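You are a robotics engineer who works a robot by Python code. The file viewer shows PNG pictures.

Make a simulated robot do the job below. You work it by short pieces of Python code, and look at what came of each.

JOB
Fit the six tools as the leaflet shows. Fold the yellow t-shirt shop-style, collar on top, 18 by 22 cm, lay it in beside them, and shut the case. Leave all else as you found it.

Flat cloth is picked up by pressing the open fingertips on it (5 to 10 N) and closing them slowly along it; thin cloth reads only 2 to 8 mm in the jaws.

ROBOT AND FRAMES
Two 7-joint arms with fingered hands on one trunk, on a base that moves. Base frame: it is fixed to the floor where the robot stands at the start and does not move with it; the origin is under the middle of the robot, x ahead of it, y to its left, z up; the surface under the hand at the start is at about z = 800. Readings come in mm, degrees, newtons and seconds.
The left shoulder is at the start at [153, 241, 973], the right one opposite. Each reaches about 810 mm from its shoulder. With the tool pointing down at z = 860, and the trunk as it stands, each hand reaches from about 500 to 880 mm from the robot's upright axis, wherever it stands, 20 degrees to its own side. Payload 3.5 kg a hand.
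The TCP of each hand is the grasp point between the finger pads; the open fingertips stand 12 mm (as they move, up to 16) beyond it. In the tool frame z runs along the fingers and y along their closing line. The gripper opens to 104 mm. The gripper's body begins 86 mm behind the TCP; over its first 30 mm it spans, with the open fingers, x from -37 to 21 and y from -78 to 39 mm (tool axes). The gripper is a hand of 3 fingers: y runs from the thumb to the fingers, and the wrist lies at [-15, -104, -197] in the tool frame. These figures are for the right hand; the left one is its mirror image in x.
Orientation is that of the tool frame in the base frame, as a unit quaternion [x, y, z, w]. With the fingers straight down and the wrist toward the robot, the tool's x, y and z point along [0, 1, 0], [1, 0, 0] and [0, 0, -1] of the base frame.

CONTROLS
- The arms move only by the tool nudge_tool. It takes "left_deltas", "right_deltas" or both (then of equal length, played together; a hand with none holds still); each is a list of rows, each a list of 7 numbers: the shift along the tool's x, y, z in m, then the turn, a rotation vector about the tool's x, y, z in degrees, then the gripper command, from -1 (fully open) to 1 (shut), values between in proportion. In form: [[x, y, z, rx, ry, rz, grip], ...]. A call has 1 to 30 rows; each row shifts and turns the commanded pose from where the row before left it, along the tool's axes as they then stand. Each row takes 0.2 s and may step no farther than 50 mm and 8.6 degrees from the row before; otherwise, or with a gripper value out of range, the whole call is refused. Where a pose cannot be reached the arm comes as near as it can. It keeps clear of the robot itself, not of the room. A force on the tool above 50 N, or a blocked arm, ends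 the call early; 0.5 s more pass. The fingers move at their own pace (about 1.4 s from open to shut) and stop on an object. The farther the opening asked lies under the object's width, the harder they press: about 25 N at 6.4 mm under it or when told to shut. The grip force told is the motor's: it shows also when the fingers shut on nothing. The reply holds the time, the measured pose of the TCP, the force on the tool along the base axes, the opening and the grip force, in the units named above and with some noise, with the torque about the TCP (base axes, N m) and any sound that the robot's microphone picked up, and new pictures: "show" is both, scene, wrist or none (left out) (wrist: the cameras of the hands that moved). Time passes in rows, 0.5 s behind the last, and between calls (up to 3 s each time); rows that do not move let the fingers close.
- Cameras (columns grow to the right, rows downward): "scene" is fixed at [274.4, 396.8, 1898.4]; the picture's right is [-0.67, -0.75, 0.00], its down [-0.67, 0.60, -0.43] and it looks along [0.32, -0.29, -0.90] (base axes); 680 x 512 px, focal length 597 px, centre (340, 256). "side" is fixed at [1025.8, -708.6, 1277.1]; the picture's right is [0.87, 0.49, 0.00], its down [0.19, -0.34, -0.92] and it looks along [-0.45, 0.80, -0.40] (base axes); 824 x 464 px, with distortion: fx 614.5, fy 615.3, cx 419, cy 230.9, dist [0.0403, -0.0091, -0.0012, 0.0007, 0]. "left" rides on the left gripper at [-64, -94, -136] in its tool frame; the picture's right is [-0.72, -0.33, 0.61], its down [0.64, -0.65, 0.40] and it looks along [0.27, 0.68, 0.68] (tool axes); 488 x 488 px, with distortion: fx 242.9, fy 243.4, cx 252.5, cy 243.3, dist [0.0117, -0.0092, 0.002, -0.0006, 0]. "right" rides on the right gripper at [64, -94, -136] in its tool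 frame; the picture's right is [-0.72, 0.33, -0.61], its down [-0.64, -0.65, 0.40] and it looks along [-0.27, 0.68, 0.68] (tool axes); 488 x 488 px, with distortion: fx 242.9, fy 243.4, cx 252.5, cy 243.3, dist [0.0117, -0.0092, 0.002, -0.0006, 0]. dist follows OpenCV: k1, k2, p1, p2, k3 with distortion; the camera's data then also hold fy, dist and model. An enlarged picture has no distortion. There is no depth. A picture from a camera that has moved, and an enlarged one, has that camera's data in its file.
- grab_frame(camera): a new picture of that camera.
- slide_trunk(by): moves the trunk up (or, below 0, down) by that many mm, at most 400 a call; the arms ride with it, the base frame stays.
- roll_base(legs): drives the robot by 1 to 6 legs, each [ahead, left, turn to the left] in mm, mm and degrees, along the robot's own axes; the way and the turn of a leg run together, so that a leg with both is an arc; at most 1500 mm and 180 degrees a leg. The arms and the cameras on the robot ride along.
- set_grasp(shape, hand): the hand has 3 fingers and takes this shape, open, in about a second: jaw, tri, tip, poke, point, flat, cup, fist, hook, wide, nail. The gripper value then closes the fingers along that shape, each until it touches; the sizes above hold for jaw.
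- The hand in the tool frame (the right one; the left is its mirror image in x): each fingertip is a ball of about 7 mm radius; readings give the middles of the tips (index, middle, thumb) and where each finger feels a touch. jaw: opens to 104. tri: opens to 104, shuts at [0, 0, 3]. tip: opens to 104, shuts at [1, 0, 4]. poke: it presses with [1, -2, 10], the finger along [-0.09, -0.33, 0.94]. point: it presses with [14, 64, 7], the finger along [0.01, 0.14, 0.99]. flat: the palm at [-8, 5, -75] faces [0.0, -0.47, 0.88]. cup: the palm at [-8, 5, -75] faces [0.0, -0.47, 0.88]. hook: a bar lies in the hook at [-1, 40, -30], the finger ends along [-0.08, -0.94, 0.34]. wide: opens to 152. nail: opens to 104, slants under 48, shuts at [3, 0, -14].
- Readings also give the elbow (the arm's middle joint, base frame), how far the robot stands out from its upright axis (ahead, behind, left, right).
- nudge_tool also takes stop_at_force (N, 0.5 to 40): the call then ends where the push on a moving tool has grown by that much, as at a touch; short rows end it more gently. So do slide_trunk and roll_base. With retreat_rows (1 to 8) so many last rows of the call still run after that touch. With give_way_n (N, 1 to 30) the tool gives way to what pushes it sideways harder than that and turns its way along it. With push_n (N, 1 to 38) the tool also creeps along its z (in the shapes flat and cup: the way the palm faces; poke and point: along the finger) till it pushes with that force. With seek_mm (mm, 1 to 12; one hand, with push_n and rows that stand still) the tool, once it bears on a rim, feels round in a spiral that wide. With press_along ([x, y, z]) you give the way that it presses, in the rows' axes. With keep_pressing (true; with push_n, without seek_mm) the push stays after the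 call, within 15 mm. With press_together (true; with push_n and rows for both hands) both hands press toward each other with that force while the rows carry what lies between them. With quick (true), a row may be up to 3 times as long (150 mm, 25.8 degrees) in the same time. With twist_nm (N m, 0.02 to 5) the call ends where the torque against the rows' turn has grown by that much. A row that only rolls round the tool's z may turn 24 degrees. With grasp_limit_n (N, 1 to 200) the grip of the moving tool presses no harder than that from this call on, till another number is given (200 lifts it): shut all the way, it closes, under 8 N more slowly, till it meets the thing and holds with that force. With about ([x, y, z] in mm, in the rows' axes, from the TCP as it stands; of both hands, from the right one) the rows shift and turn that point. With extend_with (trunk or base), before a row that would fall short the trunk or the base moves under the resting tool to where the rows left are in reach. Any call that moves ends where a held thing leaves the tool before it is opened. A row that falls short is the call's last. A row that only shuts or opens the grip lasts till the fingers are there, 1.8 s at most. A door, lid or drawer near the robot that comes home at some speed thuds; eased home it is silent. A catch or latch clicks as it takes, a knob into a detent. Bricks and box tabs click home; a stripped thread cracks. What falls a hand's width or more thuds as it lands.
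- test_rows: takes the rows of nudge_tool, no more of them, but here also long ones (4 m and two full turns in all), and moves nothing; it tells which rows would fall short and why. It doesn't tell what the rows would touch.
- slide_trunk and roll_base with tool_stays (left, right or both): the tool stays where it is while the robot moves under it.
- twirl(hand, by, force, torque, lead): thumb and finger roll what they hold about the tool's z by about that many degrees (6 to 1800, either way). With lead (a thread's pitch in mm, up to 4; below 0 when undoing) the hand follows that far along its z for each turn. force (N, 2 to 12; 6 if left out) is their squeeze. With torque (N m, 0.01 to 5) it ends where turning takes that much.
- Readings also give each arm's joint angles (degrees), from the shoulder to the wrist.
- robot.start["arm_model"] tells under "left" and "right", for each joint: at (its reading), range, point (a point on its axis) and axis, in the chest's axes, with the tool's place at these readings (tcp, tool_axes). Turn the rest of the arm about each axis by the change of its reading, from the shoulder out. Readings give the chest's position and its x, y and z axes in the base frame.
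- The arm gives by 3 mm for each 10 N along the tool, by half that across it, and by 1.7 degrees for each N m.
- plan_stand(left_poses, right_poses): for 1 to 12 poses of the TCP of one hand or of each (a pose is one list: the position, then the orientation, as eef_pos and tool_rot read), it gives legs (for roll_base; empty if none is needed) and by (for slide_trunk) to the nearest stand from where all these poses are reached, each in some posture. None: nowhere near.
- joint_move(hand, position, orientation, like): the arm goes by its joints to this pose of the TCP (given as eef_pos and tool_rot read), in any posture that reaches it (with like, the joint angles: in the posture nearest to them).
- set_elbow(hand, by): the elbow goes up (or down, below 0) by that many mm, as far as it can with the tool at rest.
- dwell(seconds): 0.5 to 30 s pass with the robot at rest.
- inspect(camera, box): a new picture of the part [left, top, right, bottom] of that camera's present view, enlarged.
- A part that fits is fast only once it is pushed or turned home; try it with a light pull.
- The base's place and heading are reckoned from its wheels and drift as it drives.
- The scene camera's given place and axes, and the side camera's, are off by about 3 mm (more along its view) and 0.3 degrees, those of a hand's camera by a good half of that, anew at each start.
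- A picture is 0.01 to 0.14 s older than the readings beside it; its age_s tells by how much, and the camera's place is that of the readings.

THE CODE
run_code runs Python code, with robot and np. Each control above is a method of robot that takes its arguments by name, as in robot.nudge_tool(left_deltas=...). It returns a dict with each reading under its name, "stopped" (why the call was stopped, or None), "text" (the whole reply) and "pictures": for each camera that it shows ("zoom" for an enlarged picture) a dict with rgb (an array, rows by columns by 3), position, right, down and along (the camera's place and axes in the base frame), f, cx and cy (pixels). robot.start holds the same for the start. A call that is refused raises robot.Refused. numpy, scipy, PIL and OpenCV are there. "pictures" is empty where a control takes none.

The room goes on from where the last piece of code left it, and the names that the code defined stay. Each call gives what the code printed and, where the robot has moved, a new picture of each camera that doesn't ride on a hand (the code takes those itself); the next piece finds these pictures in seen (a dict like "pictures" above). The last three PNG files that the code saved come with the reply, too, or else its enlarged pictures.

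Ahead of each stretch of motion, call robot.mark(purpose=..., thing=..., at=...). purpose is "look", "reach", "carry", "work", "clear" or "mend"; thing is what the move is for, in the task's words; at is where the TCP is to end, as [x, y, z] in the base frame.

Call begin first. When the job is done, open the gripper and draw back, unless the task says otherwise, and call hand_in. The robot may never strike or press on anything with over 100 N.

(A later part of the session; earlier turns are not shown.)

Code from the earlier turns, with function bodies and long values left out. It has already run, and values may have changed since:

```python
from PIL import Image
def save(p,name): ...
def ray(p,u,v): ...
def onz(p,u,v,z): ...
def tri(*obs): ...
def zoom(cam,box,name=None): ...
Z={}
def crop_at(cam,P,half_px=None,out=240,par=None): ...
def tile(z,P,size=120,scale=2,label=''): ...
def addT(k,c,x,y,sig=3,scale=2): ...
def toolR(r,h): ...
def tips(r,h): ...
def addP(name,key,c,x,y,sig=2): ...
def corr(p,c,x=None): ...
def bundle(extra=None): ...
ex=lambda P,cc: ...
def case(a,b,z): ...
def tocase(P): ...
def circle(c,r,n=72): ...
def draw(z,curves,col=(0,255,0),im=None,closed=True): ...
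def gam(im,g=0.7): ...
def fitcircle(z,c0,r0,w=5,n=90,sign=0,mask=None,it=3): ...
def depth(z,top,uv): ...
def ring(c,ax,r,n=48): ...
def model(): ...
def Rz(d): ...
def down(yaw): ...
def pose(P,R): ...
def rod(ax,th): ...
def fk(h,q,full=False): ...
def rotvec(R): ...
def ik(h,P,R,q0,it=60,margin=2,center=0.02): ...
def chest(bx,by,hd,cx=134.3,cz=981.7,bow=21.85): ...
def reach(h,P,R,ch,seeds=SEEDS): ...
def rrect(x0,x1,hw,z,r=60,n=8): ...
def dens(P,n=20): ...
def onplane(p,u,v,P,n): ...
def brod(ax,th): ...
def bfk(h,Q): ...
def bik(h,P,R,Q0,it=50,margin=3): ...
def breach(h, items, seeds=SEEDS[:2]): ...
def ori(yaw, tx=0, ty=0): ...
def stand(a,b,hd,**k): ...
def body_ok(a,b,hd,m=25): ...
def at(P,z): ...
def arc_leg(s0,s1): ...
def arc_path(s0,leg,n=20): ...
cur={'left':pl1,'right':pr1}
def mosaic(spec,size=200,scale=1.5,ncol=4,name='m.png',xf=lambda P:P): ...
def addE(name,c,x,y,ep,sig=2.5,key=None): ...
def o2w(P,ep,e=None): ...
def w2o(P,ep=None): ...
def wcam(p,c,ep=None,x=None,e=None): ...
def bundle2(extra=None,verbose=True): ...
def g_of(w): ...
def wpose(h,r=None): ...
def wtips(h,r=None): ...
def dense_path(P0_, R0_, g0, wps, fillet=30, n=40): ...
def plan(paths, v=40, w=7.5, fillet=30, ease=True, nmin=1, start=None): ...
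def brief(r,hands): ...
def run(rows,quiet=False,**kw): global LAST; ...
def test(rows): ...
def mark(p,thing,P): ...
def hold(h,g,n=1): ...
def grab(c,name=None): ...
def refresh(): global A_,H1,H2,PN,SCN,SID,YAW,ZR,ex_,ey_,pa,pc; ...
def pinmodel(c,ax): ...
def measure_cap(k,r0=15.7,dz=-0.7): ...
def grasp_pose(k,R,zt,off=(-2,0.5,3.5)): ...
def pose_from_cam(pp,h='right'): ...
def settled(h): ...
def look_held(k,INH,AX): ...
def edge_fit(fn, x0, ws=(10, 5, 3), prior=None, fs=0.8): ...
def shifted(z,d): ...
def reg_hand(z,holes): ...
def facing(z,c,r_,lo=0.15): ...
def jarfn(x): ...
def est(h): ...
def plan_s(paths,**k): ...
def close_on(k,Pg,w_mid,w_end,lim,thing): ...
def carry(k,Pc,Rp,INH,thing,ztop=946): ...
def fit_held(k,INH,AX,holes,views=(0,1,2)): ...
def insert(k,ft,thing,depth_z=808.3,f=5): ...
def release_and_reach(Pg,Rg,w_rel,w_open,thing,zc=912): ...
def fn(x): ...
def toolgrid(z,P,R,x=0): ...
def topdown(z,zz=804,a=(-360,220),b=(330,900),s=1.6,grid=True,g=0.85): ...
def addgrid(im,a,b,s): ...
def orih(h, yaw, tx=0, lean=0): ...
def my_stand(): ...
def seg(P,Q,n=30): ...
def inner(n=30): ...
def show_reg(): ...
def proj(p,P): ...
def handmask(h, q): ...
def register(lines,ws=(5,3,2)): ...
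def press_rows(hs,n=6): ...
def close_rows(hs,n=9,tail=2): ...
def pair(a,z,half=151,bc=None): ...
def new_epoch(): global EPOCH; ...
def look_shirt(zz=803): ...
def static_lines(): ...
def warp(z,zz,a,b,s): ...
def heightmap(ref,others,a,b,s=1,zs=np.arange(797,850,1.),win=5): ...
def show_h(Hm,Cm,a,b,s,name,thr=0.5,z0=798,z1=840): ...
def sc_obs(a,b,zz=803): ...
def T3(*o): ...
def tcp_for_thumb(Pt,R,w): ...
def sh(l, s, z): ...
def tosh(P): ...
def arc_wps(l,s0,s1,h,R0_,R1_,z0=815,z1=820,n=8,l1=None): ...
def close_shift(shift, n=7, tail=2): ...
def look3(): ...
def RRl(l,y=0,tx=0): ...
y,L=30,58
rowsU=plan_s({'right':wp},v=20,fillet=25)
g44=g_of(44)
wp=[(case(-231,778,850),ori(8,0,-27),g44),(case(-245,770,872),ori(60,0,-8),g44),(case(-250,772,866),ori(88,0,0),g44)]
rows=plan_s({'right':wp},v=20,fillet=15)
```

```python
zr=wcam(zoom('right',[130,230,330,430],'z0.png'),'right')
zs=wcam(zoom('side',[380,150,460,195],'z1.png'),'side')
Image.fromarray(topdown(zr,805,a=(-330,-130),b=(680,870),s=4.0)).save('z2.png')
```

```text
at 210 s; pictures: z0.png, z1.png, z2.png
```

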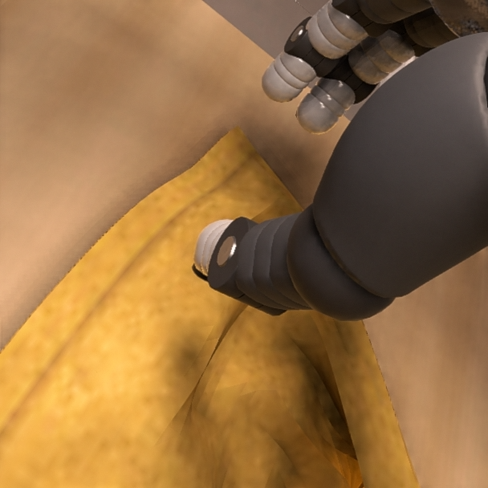

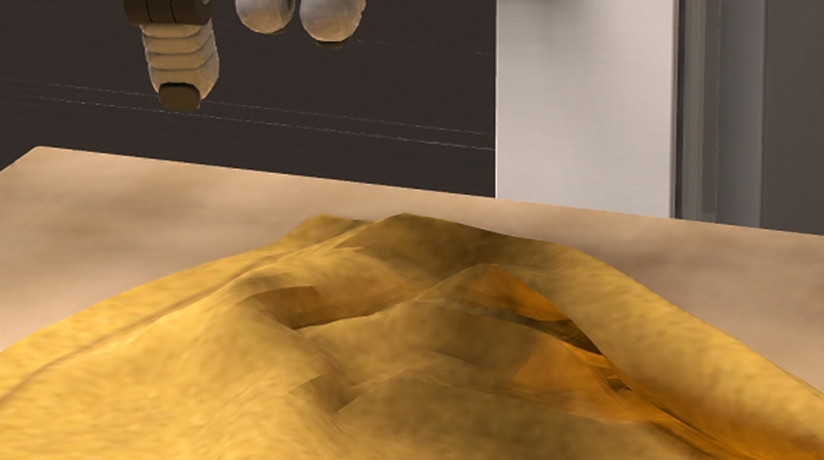

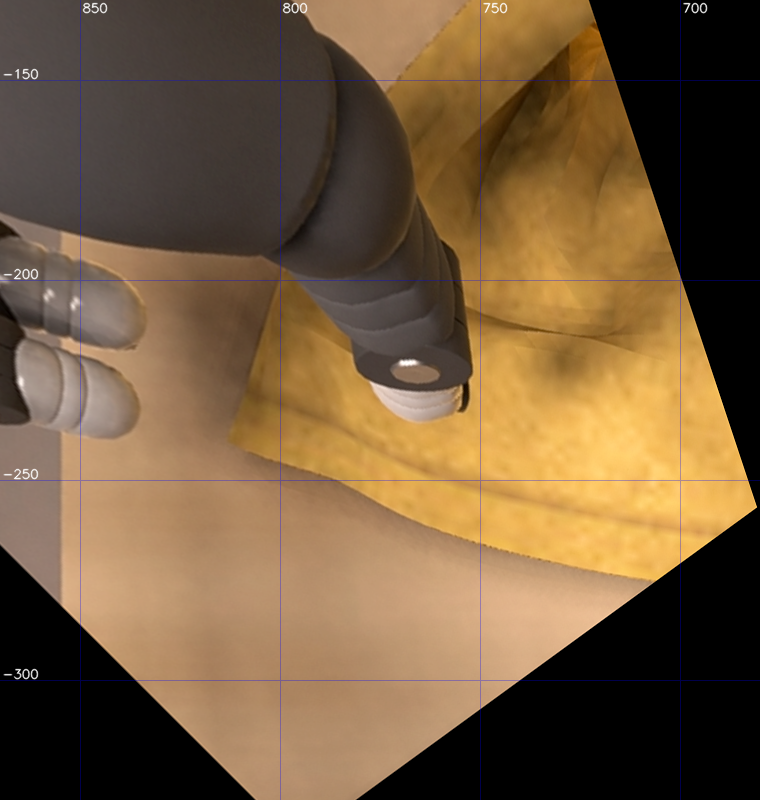

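```python
Rg=ori(74,0,0)
Pg=case(-229,774,822)
mark('mend','yellow t-shirt, left hem corner',case(-233,760,813))
rows=plan_s({'right':[(case(-231,774,840),Rg,g44),(Pg,Rg,g44)]},v=16,fillet=12)
r=run(rows)
r=run(press_rows(['right'],6),push_n=7)
r=run(close_shift({'right':-15},n=7),push_n=7)
zr=wcam(zoom('right',[130,200,330,400],'z0.png'),'right')
zs=wcam(zoom('side',[380,140,460,185],'z1.png'),'side')
```

```text
rows 5
right W [324.  503.3 821.4] case [-227.8  774.   821.4] yaw 74.2 z [ 0.002 -0.002 -1.   ] F [0.1, -0.2, -0.2] T [0.0, 0.0, 0.05] w 41.5 gf 0.1 
   tips [[6.2, 29.2, 3.9], [-10.9, 28.2, 4.6], [0.2, -29.7, 4.3]] q [120.9, -1.9, -89.7, 100.7, 79.1, -56.4, 34.4] elb [-210.   390.9 1024.7]
  t 211.7 stopped: None ["right joints allow a turn about the tool's z of: [50.0, -50.0]"]
rows 6
right W [323.6 502.6 813.3] case [-228.3  773.4  813.3] yaw 74.0 z [ 0.004  0.001 -1.   ] F [0.1, -0.5, 8.3] T [-0.05, 0.03, 0.03] w 43.5 gf 0.2 
   tips [[6.2, 29.2, 3.9], [-10.9, 28.2, 4.6], [0.2, -29.7, 4.3]] q [119.9, -1.9, -90.5, 100.8, 77.7, -55.8, 34.8] elb [-209.4  393.6 1015. ]
  t 213.3 stopped: None ['left_mean force: [0.01, 0.2, -0.19]', 'right_mean force: [0.18, -0.41, 3.75]', "right joints allow a turn about the tool's z of: [50.0, -50.0]"]
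rows 9
right W [320.5 489.3 812.2] case [-233.4  760.7  812.2] yaw 74.3 z [-0.001  0.006 -1.   ] F [-0.5, 0.2, 7.5] T [0.06, 0.05, 0.01] w 5.0 gf 25.0 
   tips [[5.8, 9.9, 4.4], [-10.7, 7.3, 2.6], [0.1, -2.3, 0.3]] q [119.8, 0.8, -90.5, 104.8, 76.7, -55.9, 36.4] elb [-208.4  378.3 1020.2]
  t 215.7 stopped: None ['left_mean force: [-0.15, -0.12, -0.17]', 'right_mean force: [-0.03, 1.53, 8.23]', "right joints allow a turn about the tool's z of: [60.0, -60.0]"]
at 217 s; pictures: scene, side, z0.png, z1.png
```

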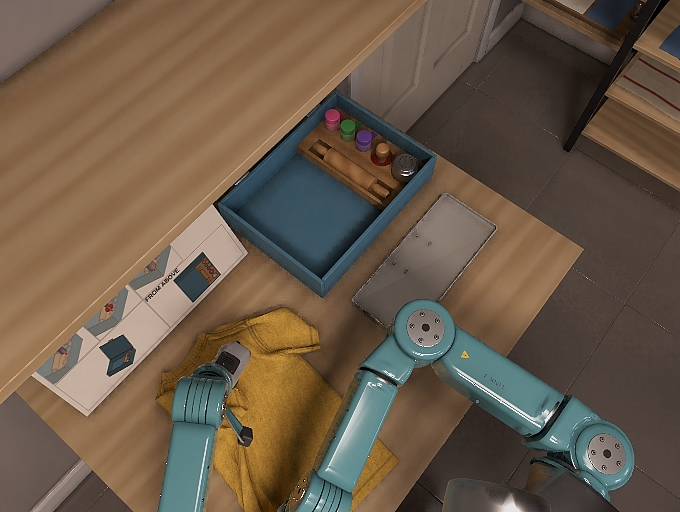

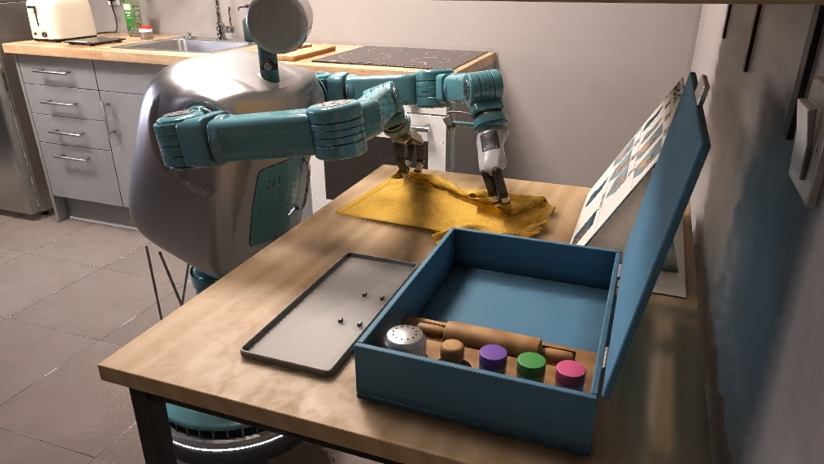

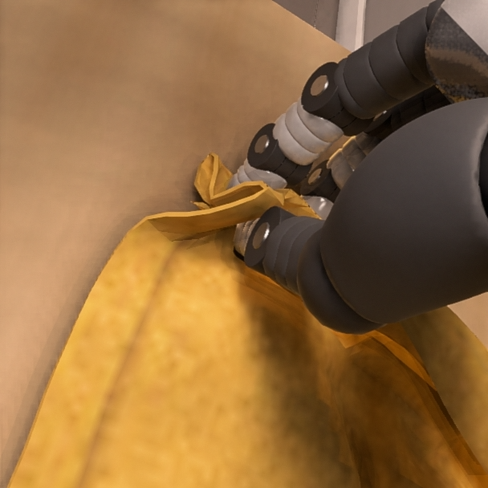

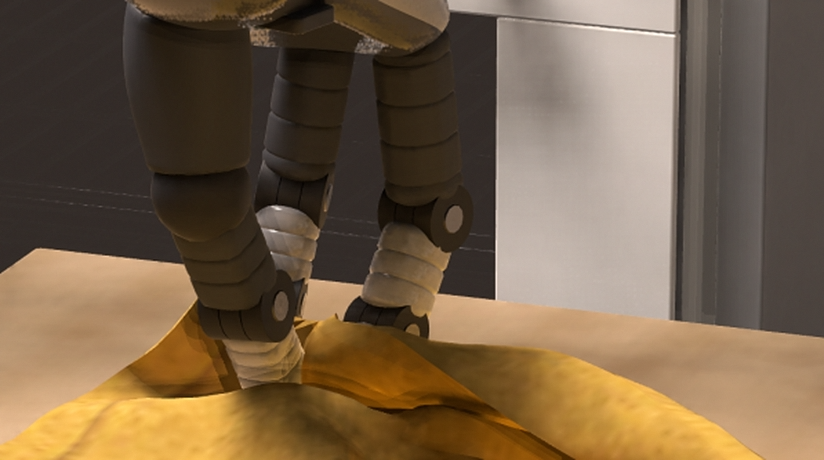

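```python
wp=[(case(-238,750,834),ori(78,10,0),None),(case(-245,722,848),ori(84,26,0),None),(case(-251,697,840),ori(87,38,0),None),(case(-253,684,828),ori(87,40,0),None)]
rows=plan_s({'right':wp},v=11,fillet=12)
t=test(rows)
if 'every row' in t['text']:
    mark('work','yellow t-shirt, left side fold',case(-253,680,820))
    r=run(rows)
    look3()
    Image.fromarray(topdown(wcam(cur['right'],'right'),806,a=(-360,160),b=(450,870),s=2.0)).save('z2.png')
```

```text
test 11 rows: every row is in reach
right fingertips at the last pose, as now bent (base frame): [[284.0, 415.0, 825.0], [307.0, 420.0, 827.0], [295.0, 409.0, 822.0]]
rows 11
right W [312.6 410.1 825.3] case [-253.3  683.6  825.3] yaw 86.9 z [ 0.033  0.641 -0.767] F [0.4, 0.0, 0.7] T [-0.05, 0.03, 0.0] w 0.0 gf 24.5 
   tips [[6.1, 5.9, 3.8], [-11.9, 7.2, 4.0], [-1.7, -1.2, 0.6]] q [95.7, 36.4, -88.0, 131.1, 51.9, -17.4, 24.0] elb [-257.1  198.7  904.3]
  t 219.2 stopped: None ["right joints allow a turn about the tool's z of: [40.0, -280.0]"]
at 219 s; pictures: scene, side, z1.png, z0.png, z2.png
```

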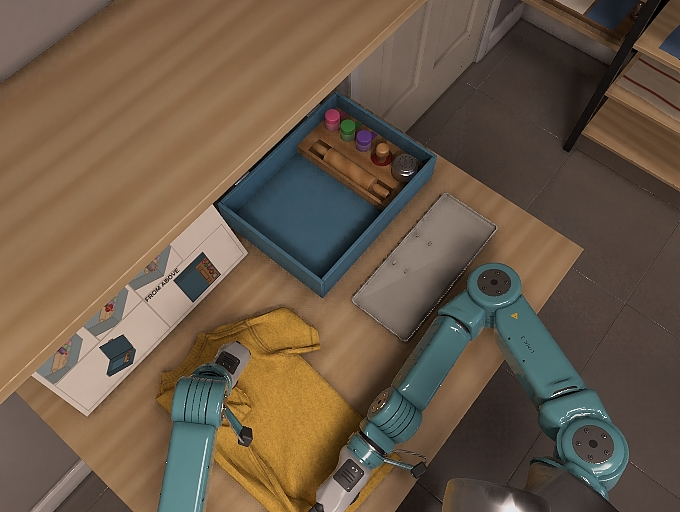

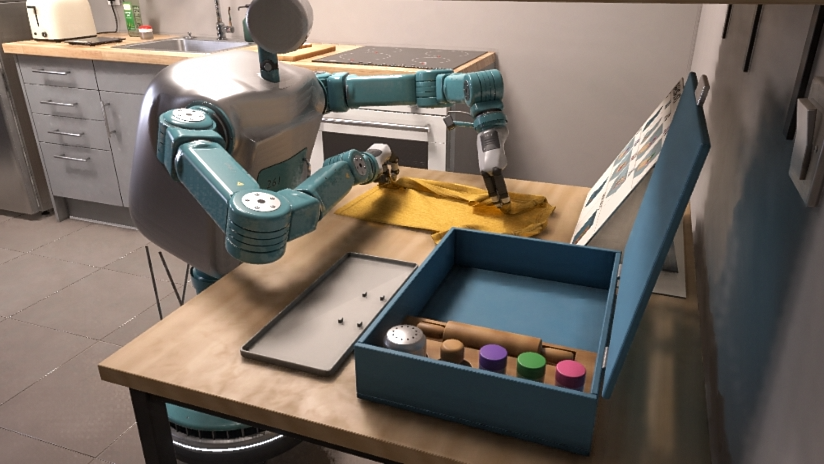

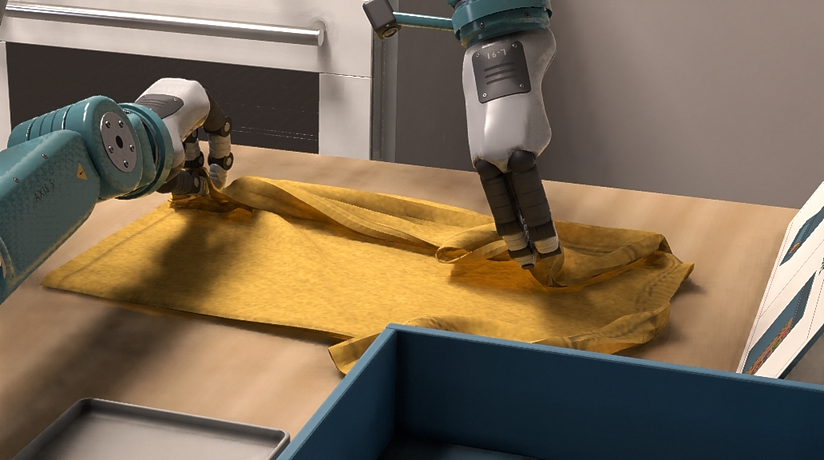

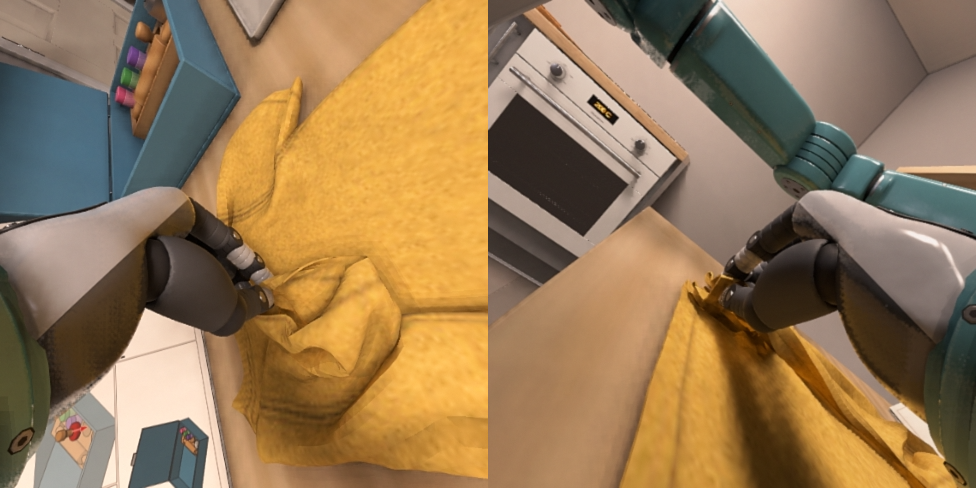

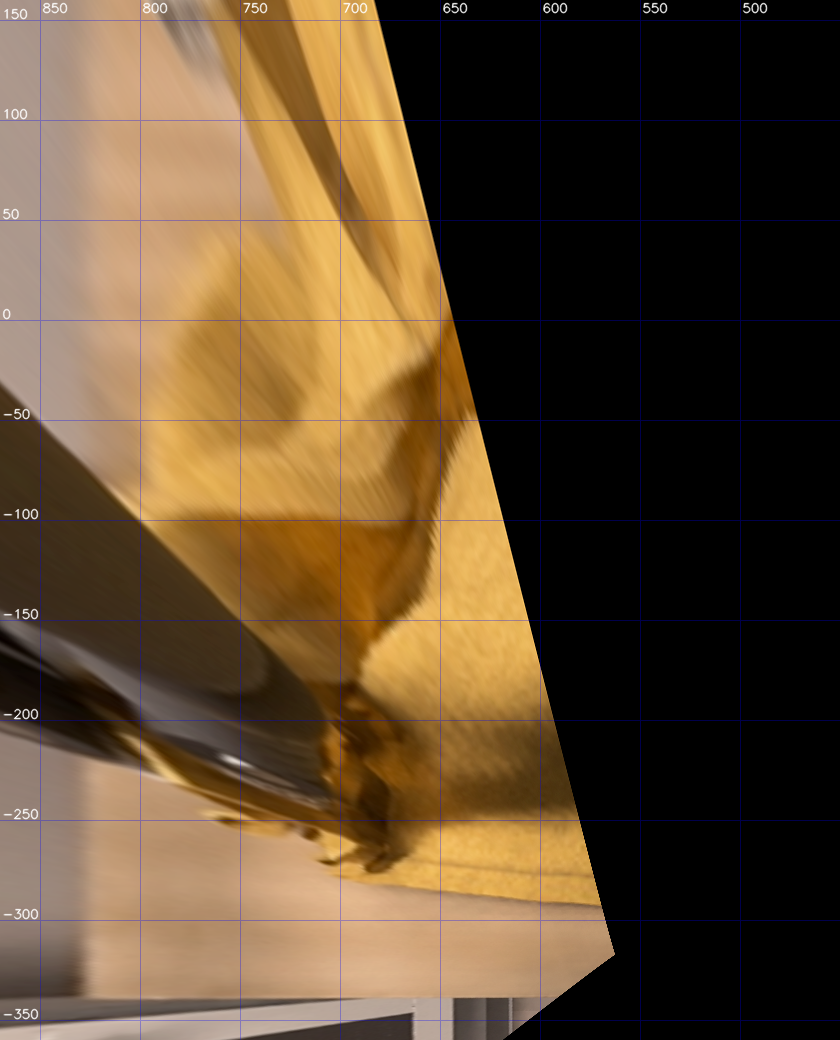

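```python
zr=wcam(zoom('right',[160,230,310,380],'z0.png'),'right')
zs=wcam(zoom('side',[355,155,455,211],'z1.png'),'side')
Image.fromarray(topdown(Z['sc'],806)).save('z2.png')
```

```text
at 219 s; pictures: z0.png, z1.png, z2.png
```

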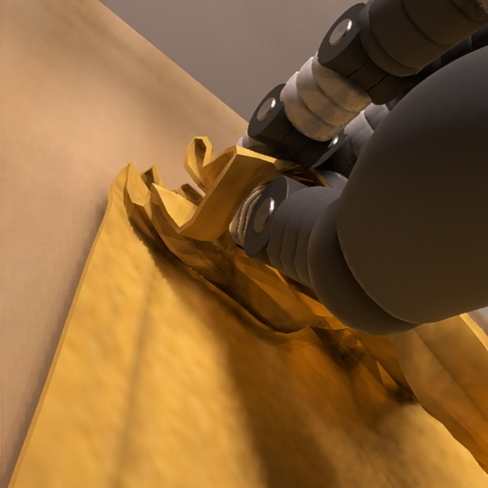

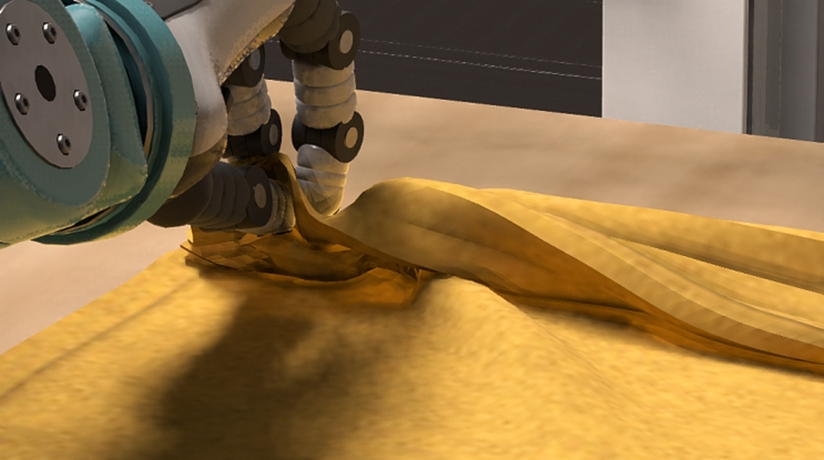

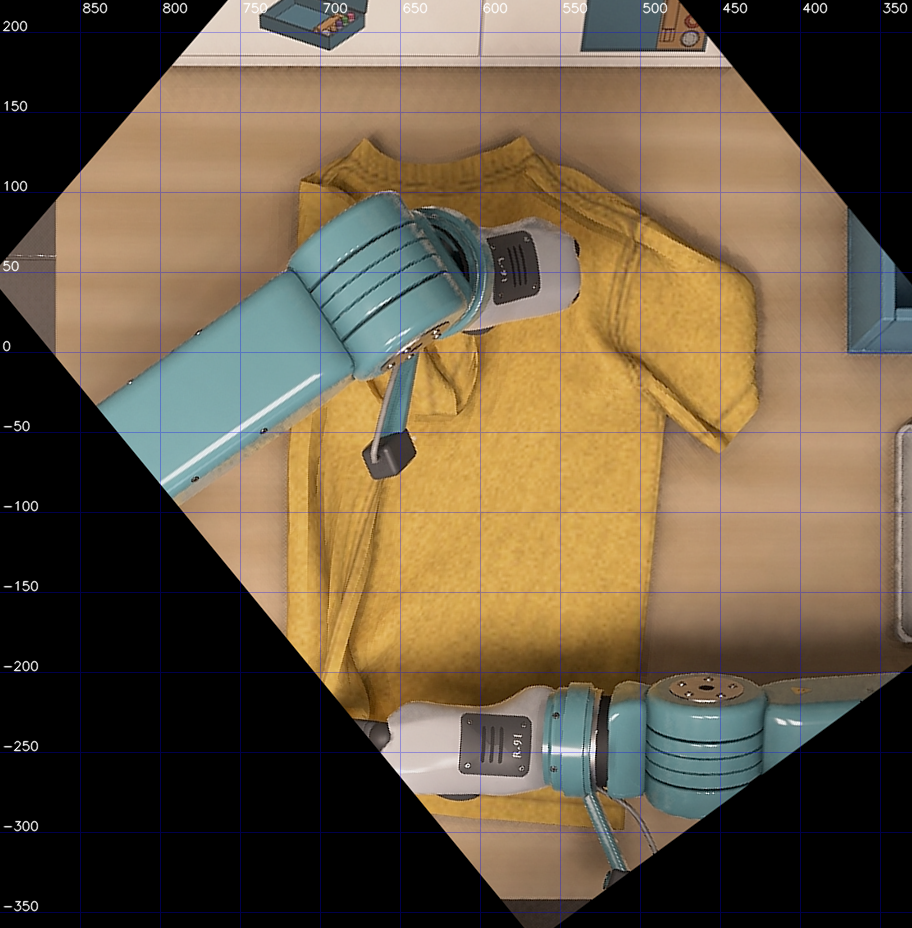

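```python
Rr=ori(86,40,0)
wp=[(case(-251,700,858),Rr,None),(case(-247,728,876),Rr,None),(case(-245,756,850),Rr,None)]
rows=plan_s({'right':wp},v=14,fillet=15)
t=test(rows)
if 'every row' in t['text']:
    mark('mend','yellow t-shirt, left side fold',case(-245,756,850))
    r=run(rows)
    zr=wcam(zoom('right',[130,220,330,420],'z0.png'),'right')
    zs=wcam(zoom('side',[355,140,475,207],'z1.png'),'side')
    Z['sc']=wcam(zoom('scene',[95,272,415,512]),'scene'); Image.fromarray(topdown(Z['sc'],806)).save('z2.png')
```

```text
test 9 rows: every row is in reach
right fingertips at the last pose, as now bent (base frame): [[287.0, 490.0, 850.0], [305.0, 493.0, 851.0], [296.0, 484.0, 848.0]]
rows 9
right W [308.5 482.3 851. ] case [-246.3  755.7  851. ] yaw 86.0 z [ 0.045  0.635 -0.771] F [0.0, 0.2, -0.3] T [-0.01, 0.01, 0.02] w 0.0 gf 24.6 
   tips [[6.1, 5.9, 3.8], [-11.9, 7.2, 4.0], [-1.7, -1.2, 0.6]] q [95.7, 20.8, -82.9, 122.5, 46.4, -26.3, 31.9] elb [-226.7  272.9  897.8]
  t 221.3 stopped: None ["right joints allow a turn about the tool's z of: [90.0, -210.0]"]
at 221 s; pictures: scene, side, z0.png, z1.png, z2.png
```

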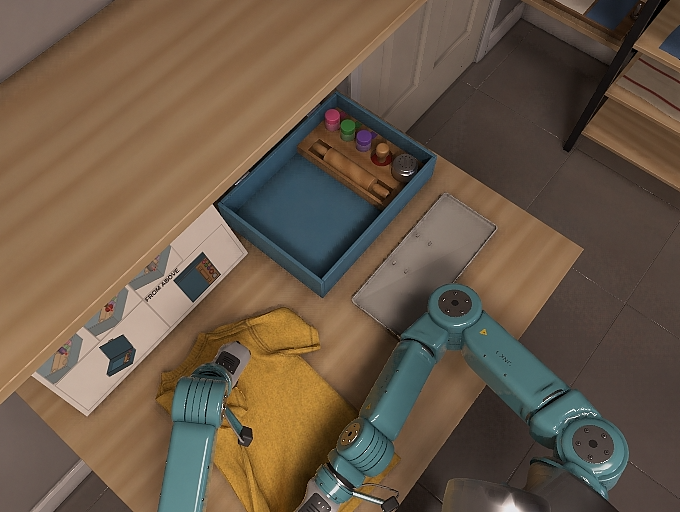

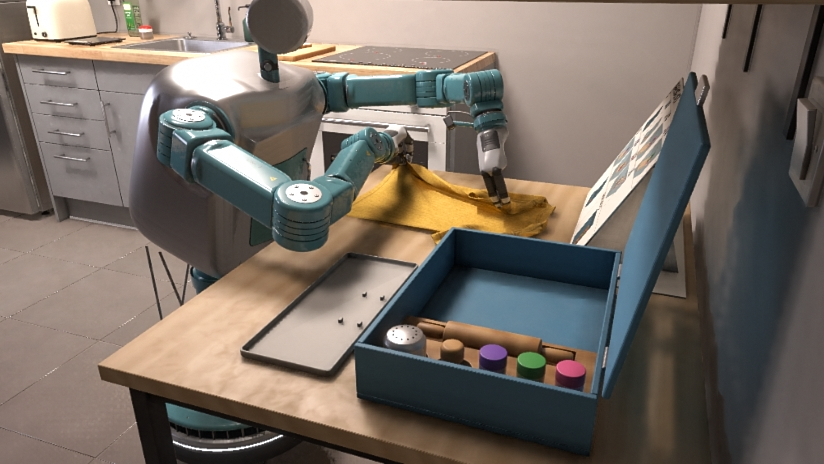

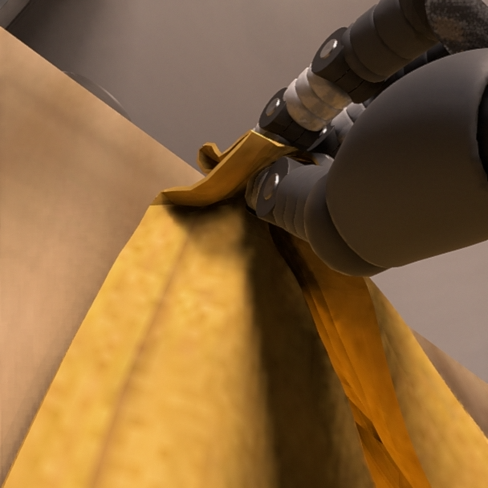

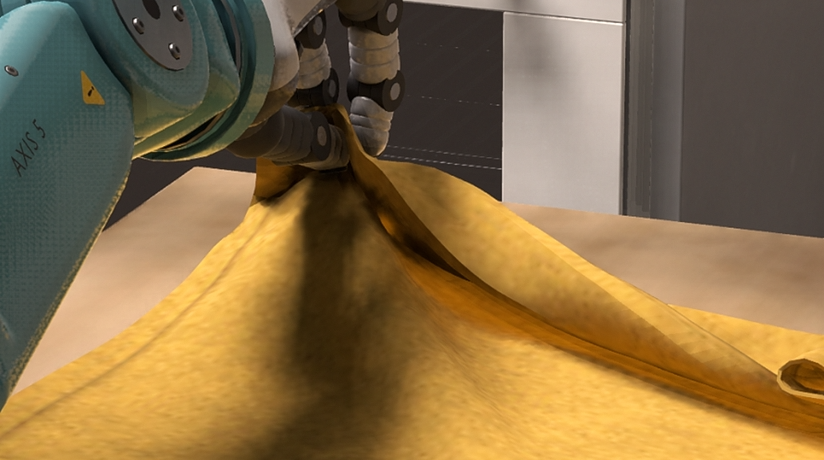

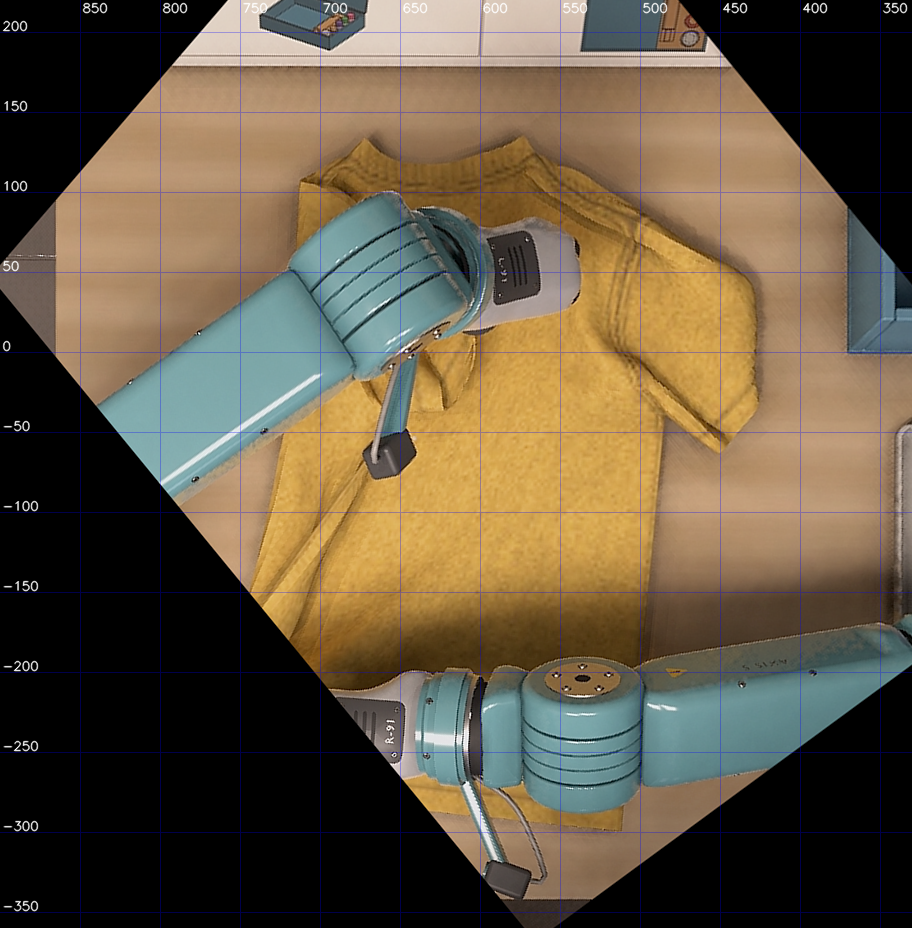

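```python
Rr=ori(84,40,0)
wp=[(case(-246,767,826),Rr,None),(case(-249,745,829),Rr,None),(case(-252,718,828),Rr,None)]
rows=plan_s({'right':wp},v=10,fillet=5)
t=test(rows)
print([l for l in t['text'].split('\n')])
if 'every row' in t['text']:
    mark('work','yellow t-shirt, left side fold',case(-252,718,828))
    r=run(rows)
    zr=wcam(zoom('right',[130,220,330,420],'z0.png'),'right')
    zs=wcam(zoom('side',[355,140,475,207],'z1.png'),'side')
    Z['sc']=wcam(zoom('scene',[95,272,415,512]),'scene'); Image.fromarray(topdown(Z['sc'],806)).save('z2.png')
```

```text
test 9 rows: every row is in reach
right fingertips at the last pose, as now bent (base frame): [[287.0, 453.0, 828.0], [305.0, 455.0, 828.0], [296.0, 446.0, 825.0]]
['every row is in reach', 'right fingertips at the last pose, as now bent (base frame): [[287.0, 453.0, 828.0], [305.0, 455.0, 828.0], [296.0, 446.0, 825.0]]']
rows 9
right W [308.6 445.  826.5] case [-251.9  718.8  826.5] yaw 83.9 z [ 0.067  0.642 -0.763] F [0.5, -0.1, 0.0] T [-0.06, -0.02, 0.01] w 0.0 gf 24.7 
   tips [[6.1, 5.9, 3.8], [-11.9, 7.2, 4.0], [-1.7, -1.2, 0.6]] q [89.1, 28.5, -82.2, 129.1, 41.3, -26.2, 31.5] elb [-251.4  232.3  873.5]
  t 223.6 stopped: None ["right joints allow a turn about the tool's z of: [90.0, -210.0]"]
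at 224 s; pictures: scene, side, z0.png, z1.png, z2.png
```

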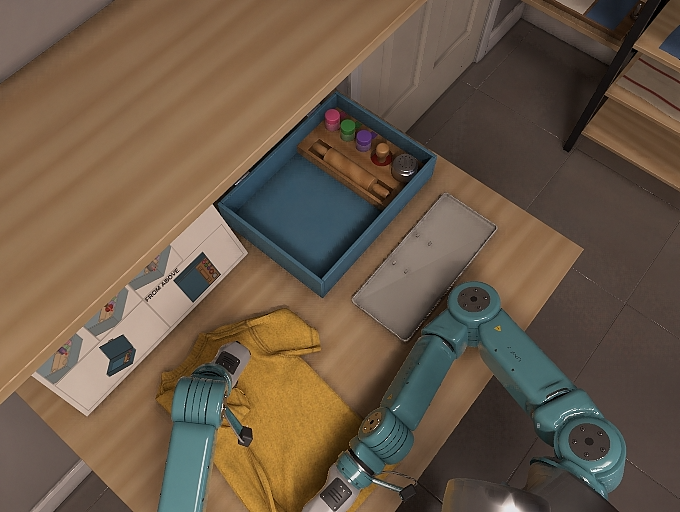

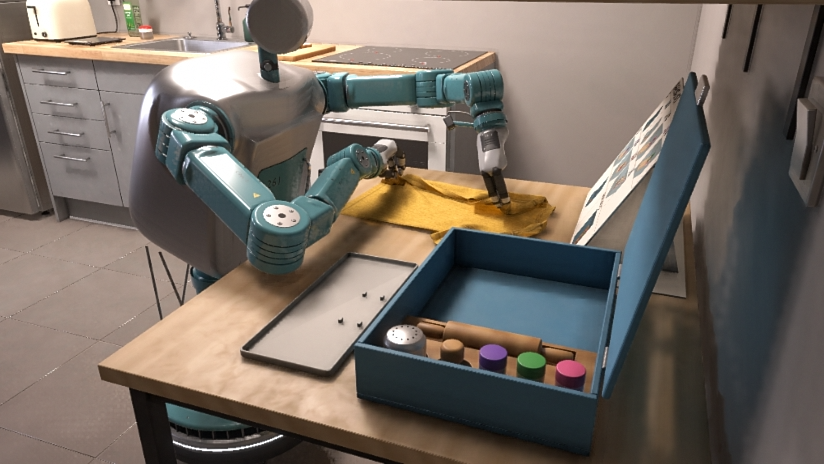

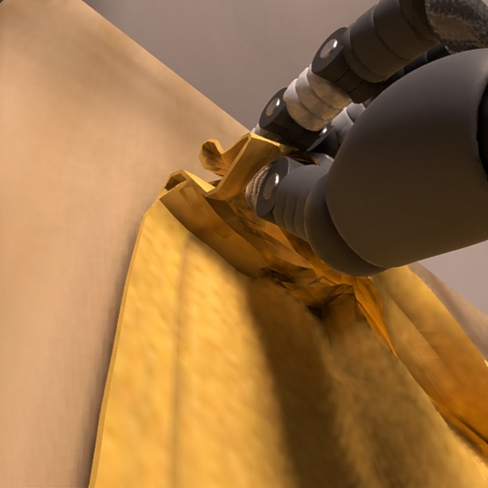

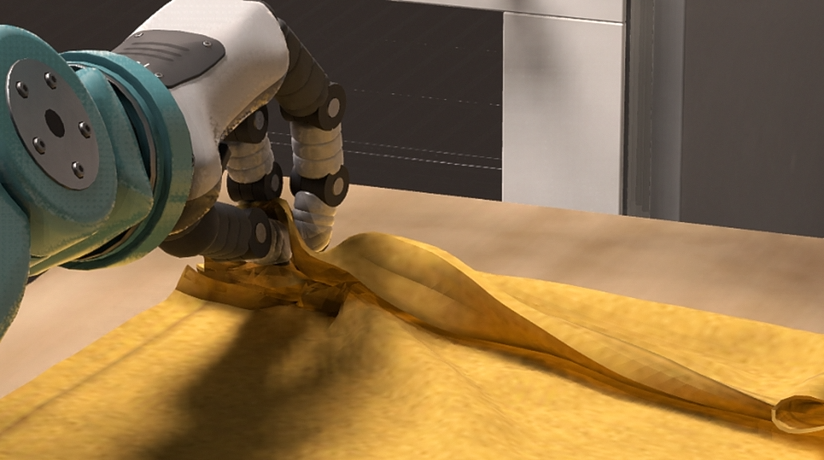

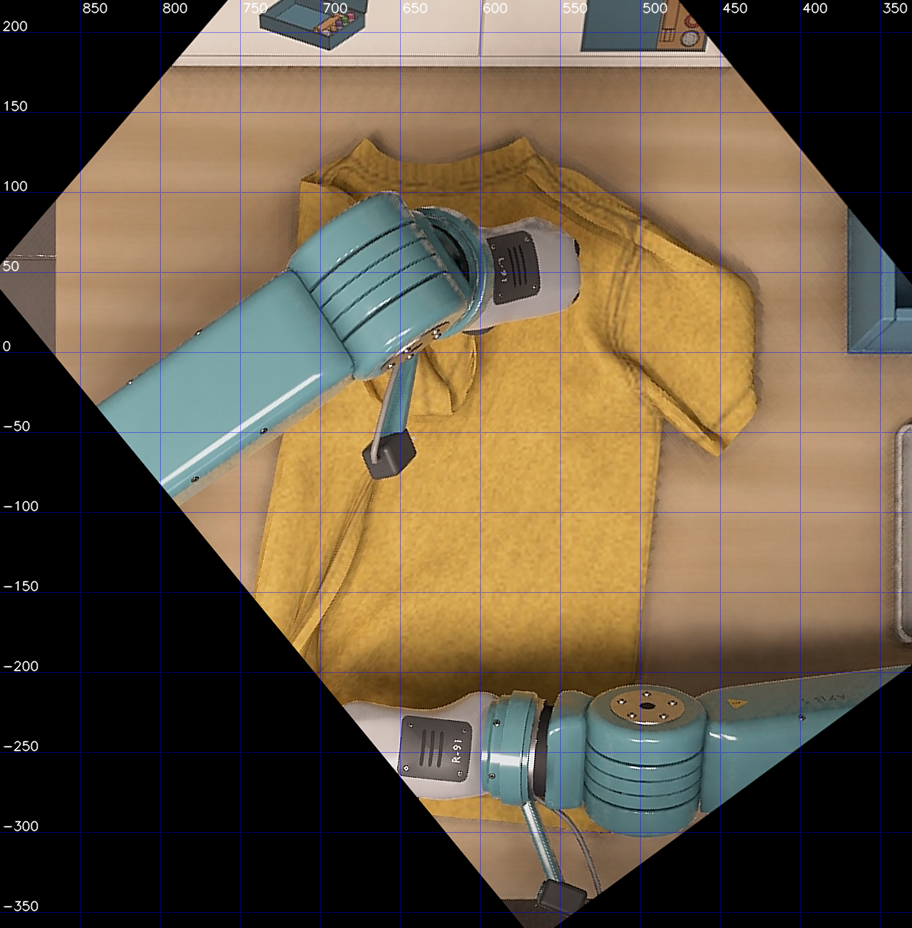

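```python
mark('work','yellow t-shirt, left side fold',case(-253,698,822))
r=robot.set_elbow(hand='right',by=70); LAST=r; brief(r,['right'])
PL,RL=est('left')
rows=plan_s({'right':[(case(-253,703,828),Rr,None),(case(-253,697,823),Rr,None)],
             'left':[(case(28,593,833),RL,None),(case(28,590,825),RL,None)]},v=8,fillet=5)
t=test(rows)
if 'every row' in t['text']:
    r=run(rows)
    look3()
```

```text
right W [308.6 445.2 826.2] case [-251.8  719.   826.2] yaw 83.9 z [ 0.066  0.643 -0.763] F [-0.4, 0.2, 0.8] T [0.01, 0.01, 0.01] w 0.0 gf 24.8 
   tips [[6.1, 5.9, 3.8], [-11.9, 7.2, 4.0], [-1.7, -1.2, 0.6]] q [105.6, 28.4, -98.3, 129.0, 13.7, -18.7, 67.8] elb [-229.4  235.8  940.6]
  t 225.0 stopped: None []
test 5 rows: every row is in reach
left fingertips at the last pose, as now bent (base frame): [[589.0, 357.0, 818.0], [601.0, 366.0, 826.0], [589.0, 369.0, 825.0]]
right fingertips at the last pose, as now bent (base frame): [[289.0, 431.0, 825.0], [307.0, 433.0, 825.0], [297.0, 425.0, 823.0]]
rows 5
right W [310.5 424.1 824.4] case [-253.3  697.8  824.4] yaw 83.9 z [ 0.066  0.643 -0.763] F [-0.5, 0.4, -0.2] T [-0.05, -0.02, 0.01] w 0.0 gf 25.0 
   tips [[6.1, 5.9, 3.8], [-11.9, 7.2, 4.0], [-1.7, -1.2, 0.6]] q [105.5, 33.0, -99.0, 131.7, 13.7, -17.0, 66.7] elb [-242.   212.8  938.5]
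left W [604.  360.3 824.8] case [ 27.  589.7 824.8] yaw -74.1 z [ 0.247  0.207 -0.947] F [-1.1, 1.2, -1.1] T [0.03, -0.02, 0.01] w 2.5 gf 25.0 
   tips [[-6.5, 7.1, 3.9], [10.5, 3.1, 0.9], [1.3, -4.4, 0.6]] q [113.9, 12.2, -82.1, 69.8, 83.5, -66.2, -22.2] elb [-203.   871.7  987.9]
  t 226.3 stopped: None ["left joints allow a turn about the tool's z of: [40.0, -140.0]", "right joints allow a turn about the tool's z of: [40.0, -290.0]"]
at 226 s; pictures: scene, side, z1.png, z2.png, z0.png
```

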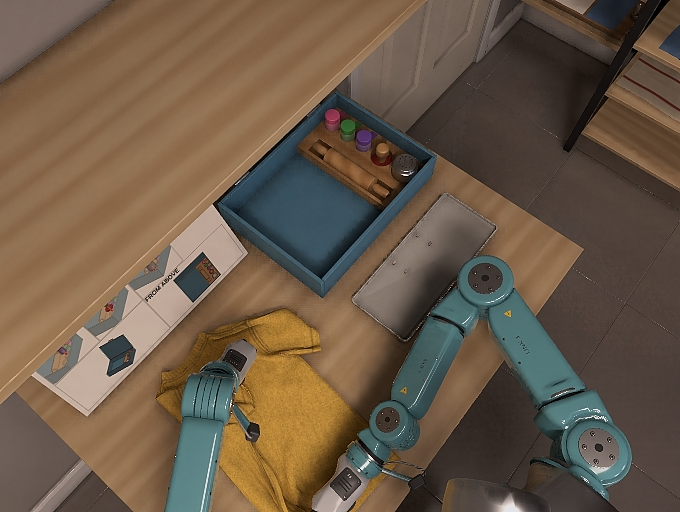

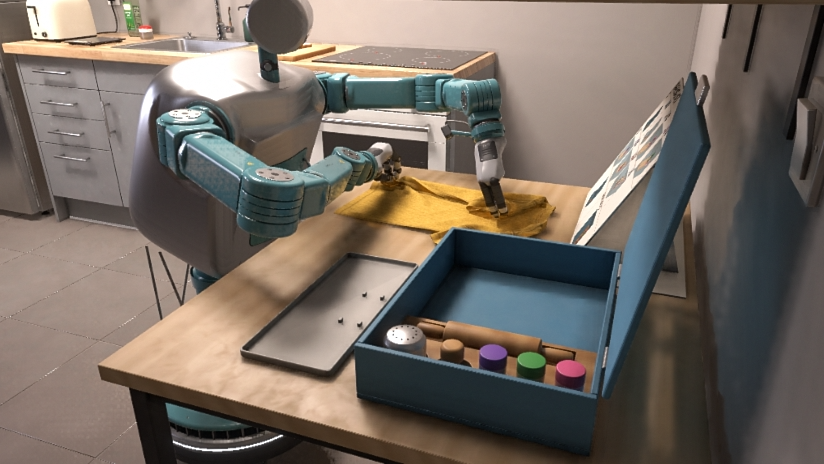

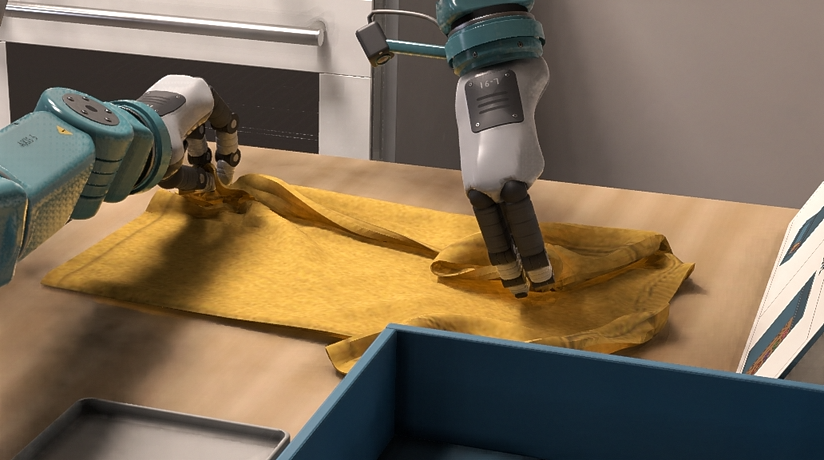

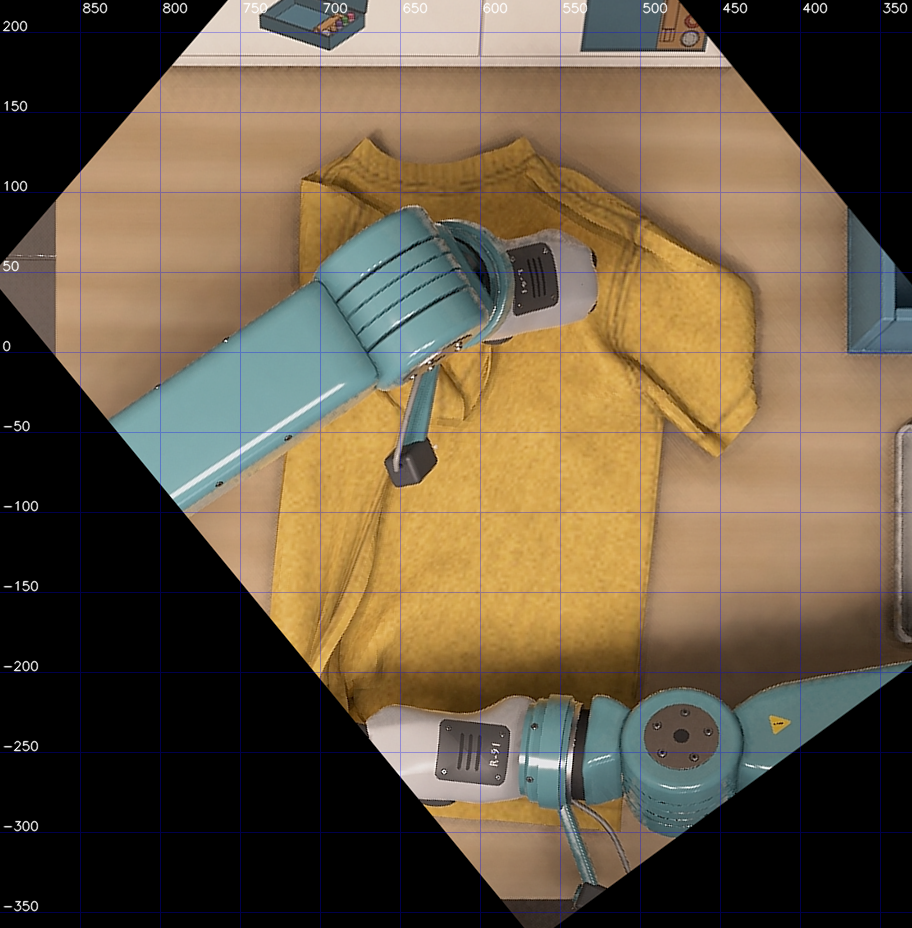

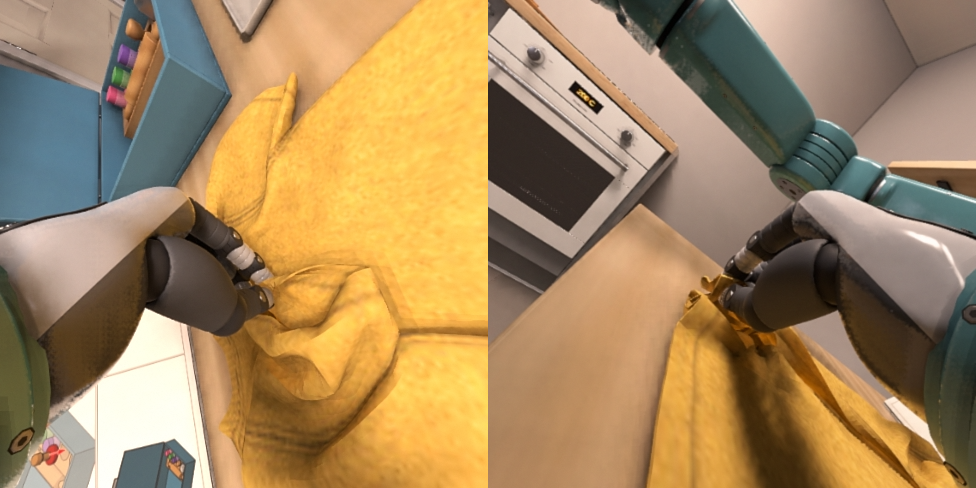

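```python
g26=g_of(26)
mark('clear','yellow t-shirt',case(-200,520,930))
n=4
rows={'right_deltas':[[0,0.007/n,-0.002/n,0,0,0,float(g)] for g in np.linspace(1,g26,n+1)[1:]],
      'left_deltas':[[0,0,-0.002/n,0,0,0,float(g)] for g in np.linspace(1,g26,n+1)[1:]]}
r=run(rows,quiet=True)
PR,RR=est('right'); PL,RL=est('left')
paths={'right':[(PR+case(0,-14,26)-case(0,0,0),RR,g26),(case(-235,600,905),ori(82,22,0),g_of(36)),(case(-150,430,930),orih('right',74,0,8),g44)],
       'left':[(PL+np.array([0,0,28]),RL,g26),(case(-20,660,905),orih('left',-78,-4,10),g_of(32)),(case(-150,770,930),orih('left',-85,0,0),g_of(38))]}
rows=plan_s(paths,v=32,fillet=30)
t=test(rows)
if 'every row' in t['text']:
    r=run(rows)
    look3()
```

```text
test 12 rows: every row is in reach
left fingertips at the last pose, as now bent (base frame): [[383.0, 492.0, 925.0], [399.0, 496.0, 925.0], [378.0, 533.0, 926.0]]
right fingertips at the last pose, as now bent (base frame): [[436.0, 199.0, 926.0], [453.0, 197.0, 928.0], [437.0, 157.0, 928.0]]
rows 12
right W [452.8 176.8 931.1] case [-150.6  431.6  931.1] yaw 74.4 z [ 0.142 -0.039 -0.989] F [-0.2, 0.3, -0.9] T [0.03, 0.03, 0.02] w 43.3 gf 0.0 
   tips [[5.4, 29.2, 3.8], [-11.1, 29.3, 4.3], [-0.3, -29.1, 2.7]] q [165.3, 53.4, -124.6, 117.3, -50.9, 50.2, 153.1] elb [-377.5  122.2 1126.3]
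left W [398.7 509.7 929.6] case [-152.9  768.8  929.6] yaw -84.9 z [-0.004  0.    -1.   ] F [0.0, -0.1, -0.1] T [0.0, -0.01, -0.01] w 36.9 gf 0.0 
   tips [[-6.0, 25.8, 4.3], [10.8, 26.1, 4.1], [1.2, -27.0, 2.6]] q [114.6, 54.1, -64.2, 106.6, 118.1, -83.3, -26.1] elb [-310.  1063.4  999.3]
  t 230.9 stopped: None ["left joints allow a turn about the tool's z of: [140.0, -220.0]", "right joints allow a turn about the tool's z of: [10.0, -340.0]"]
at 231 s; pictures: scene, side, z1.png, z2.png, z0.png
```

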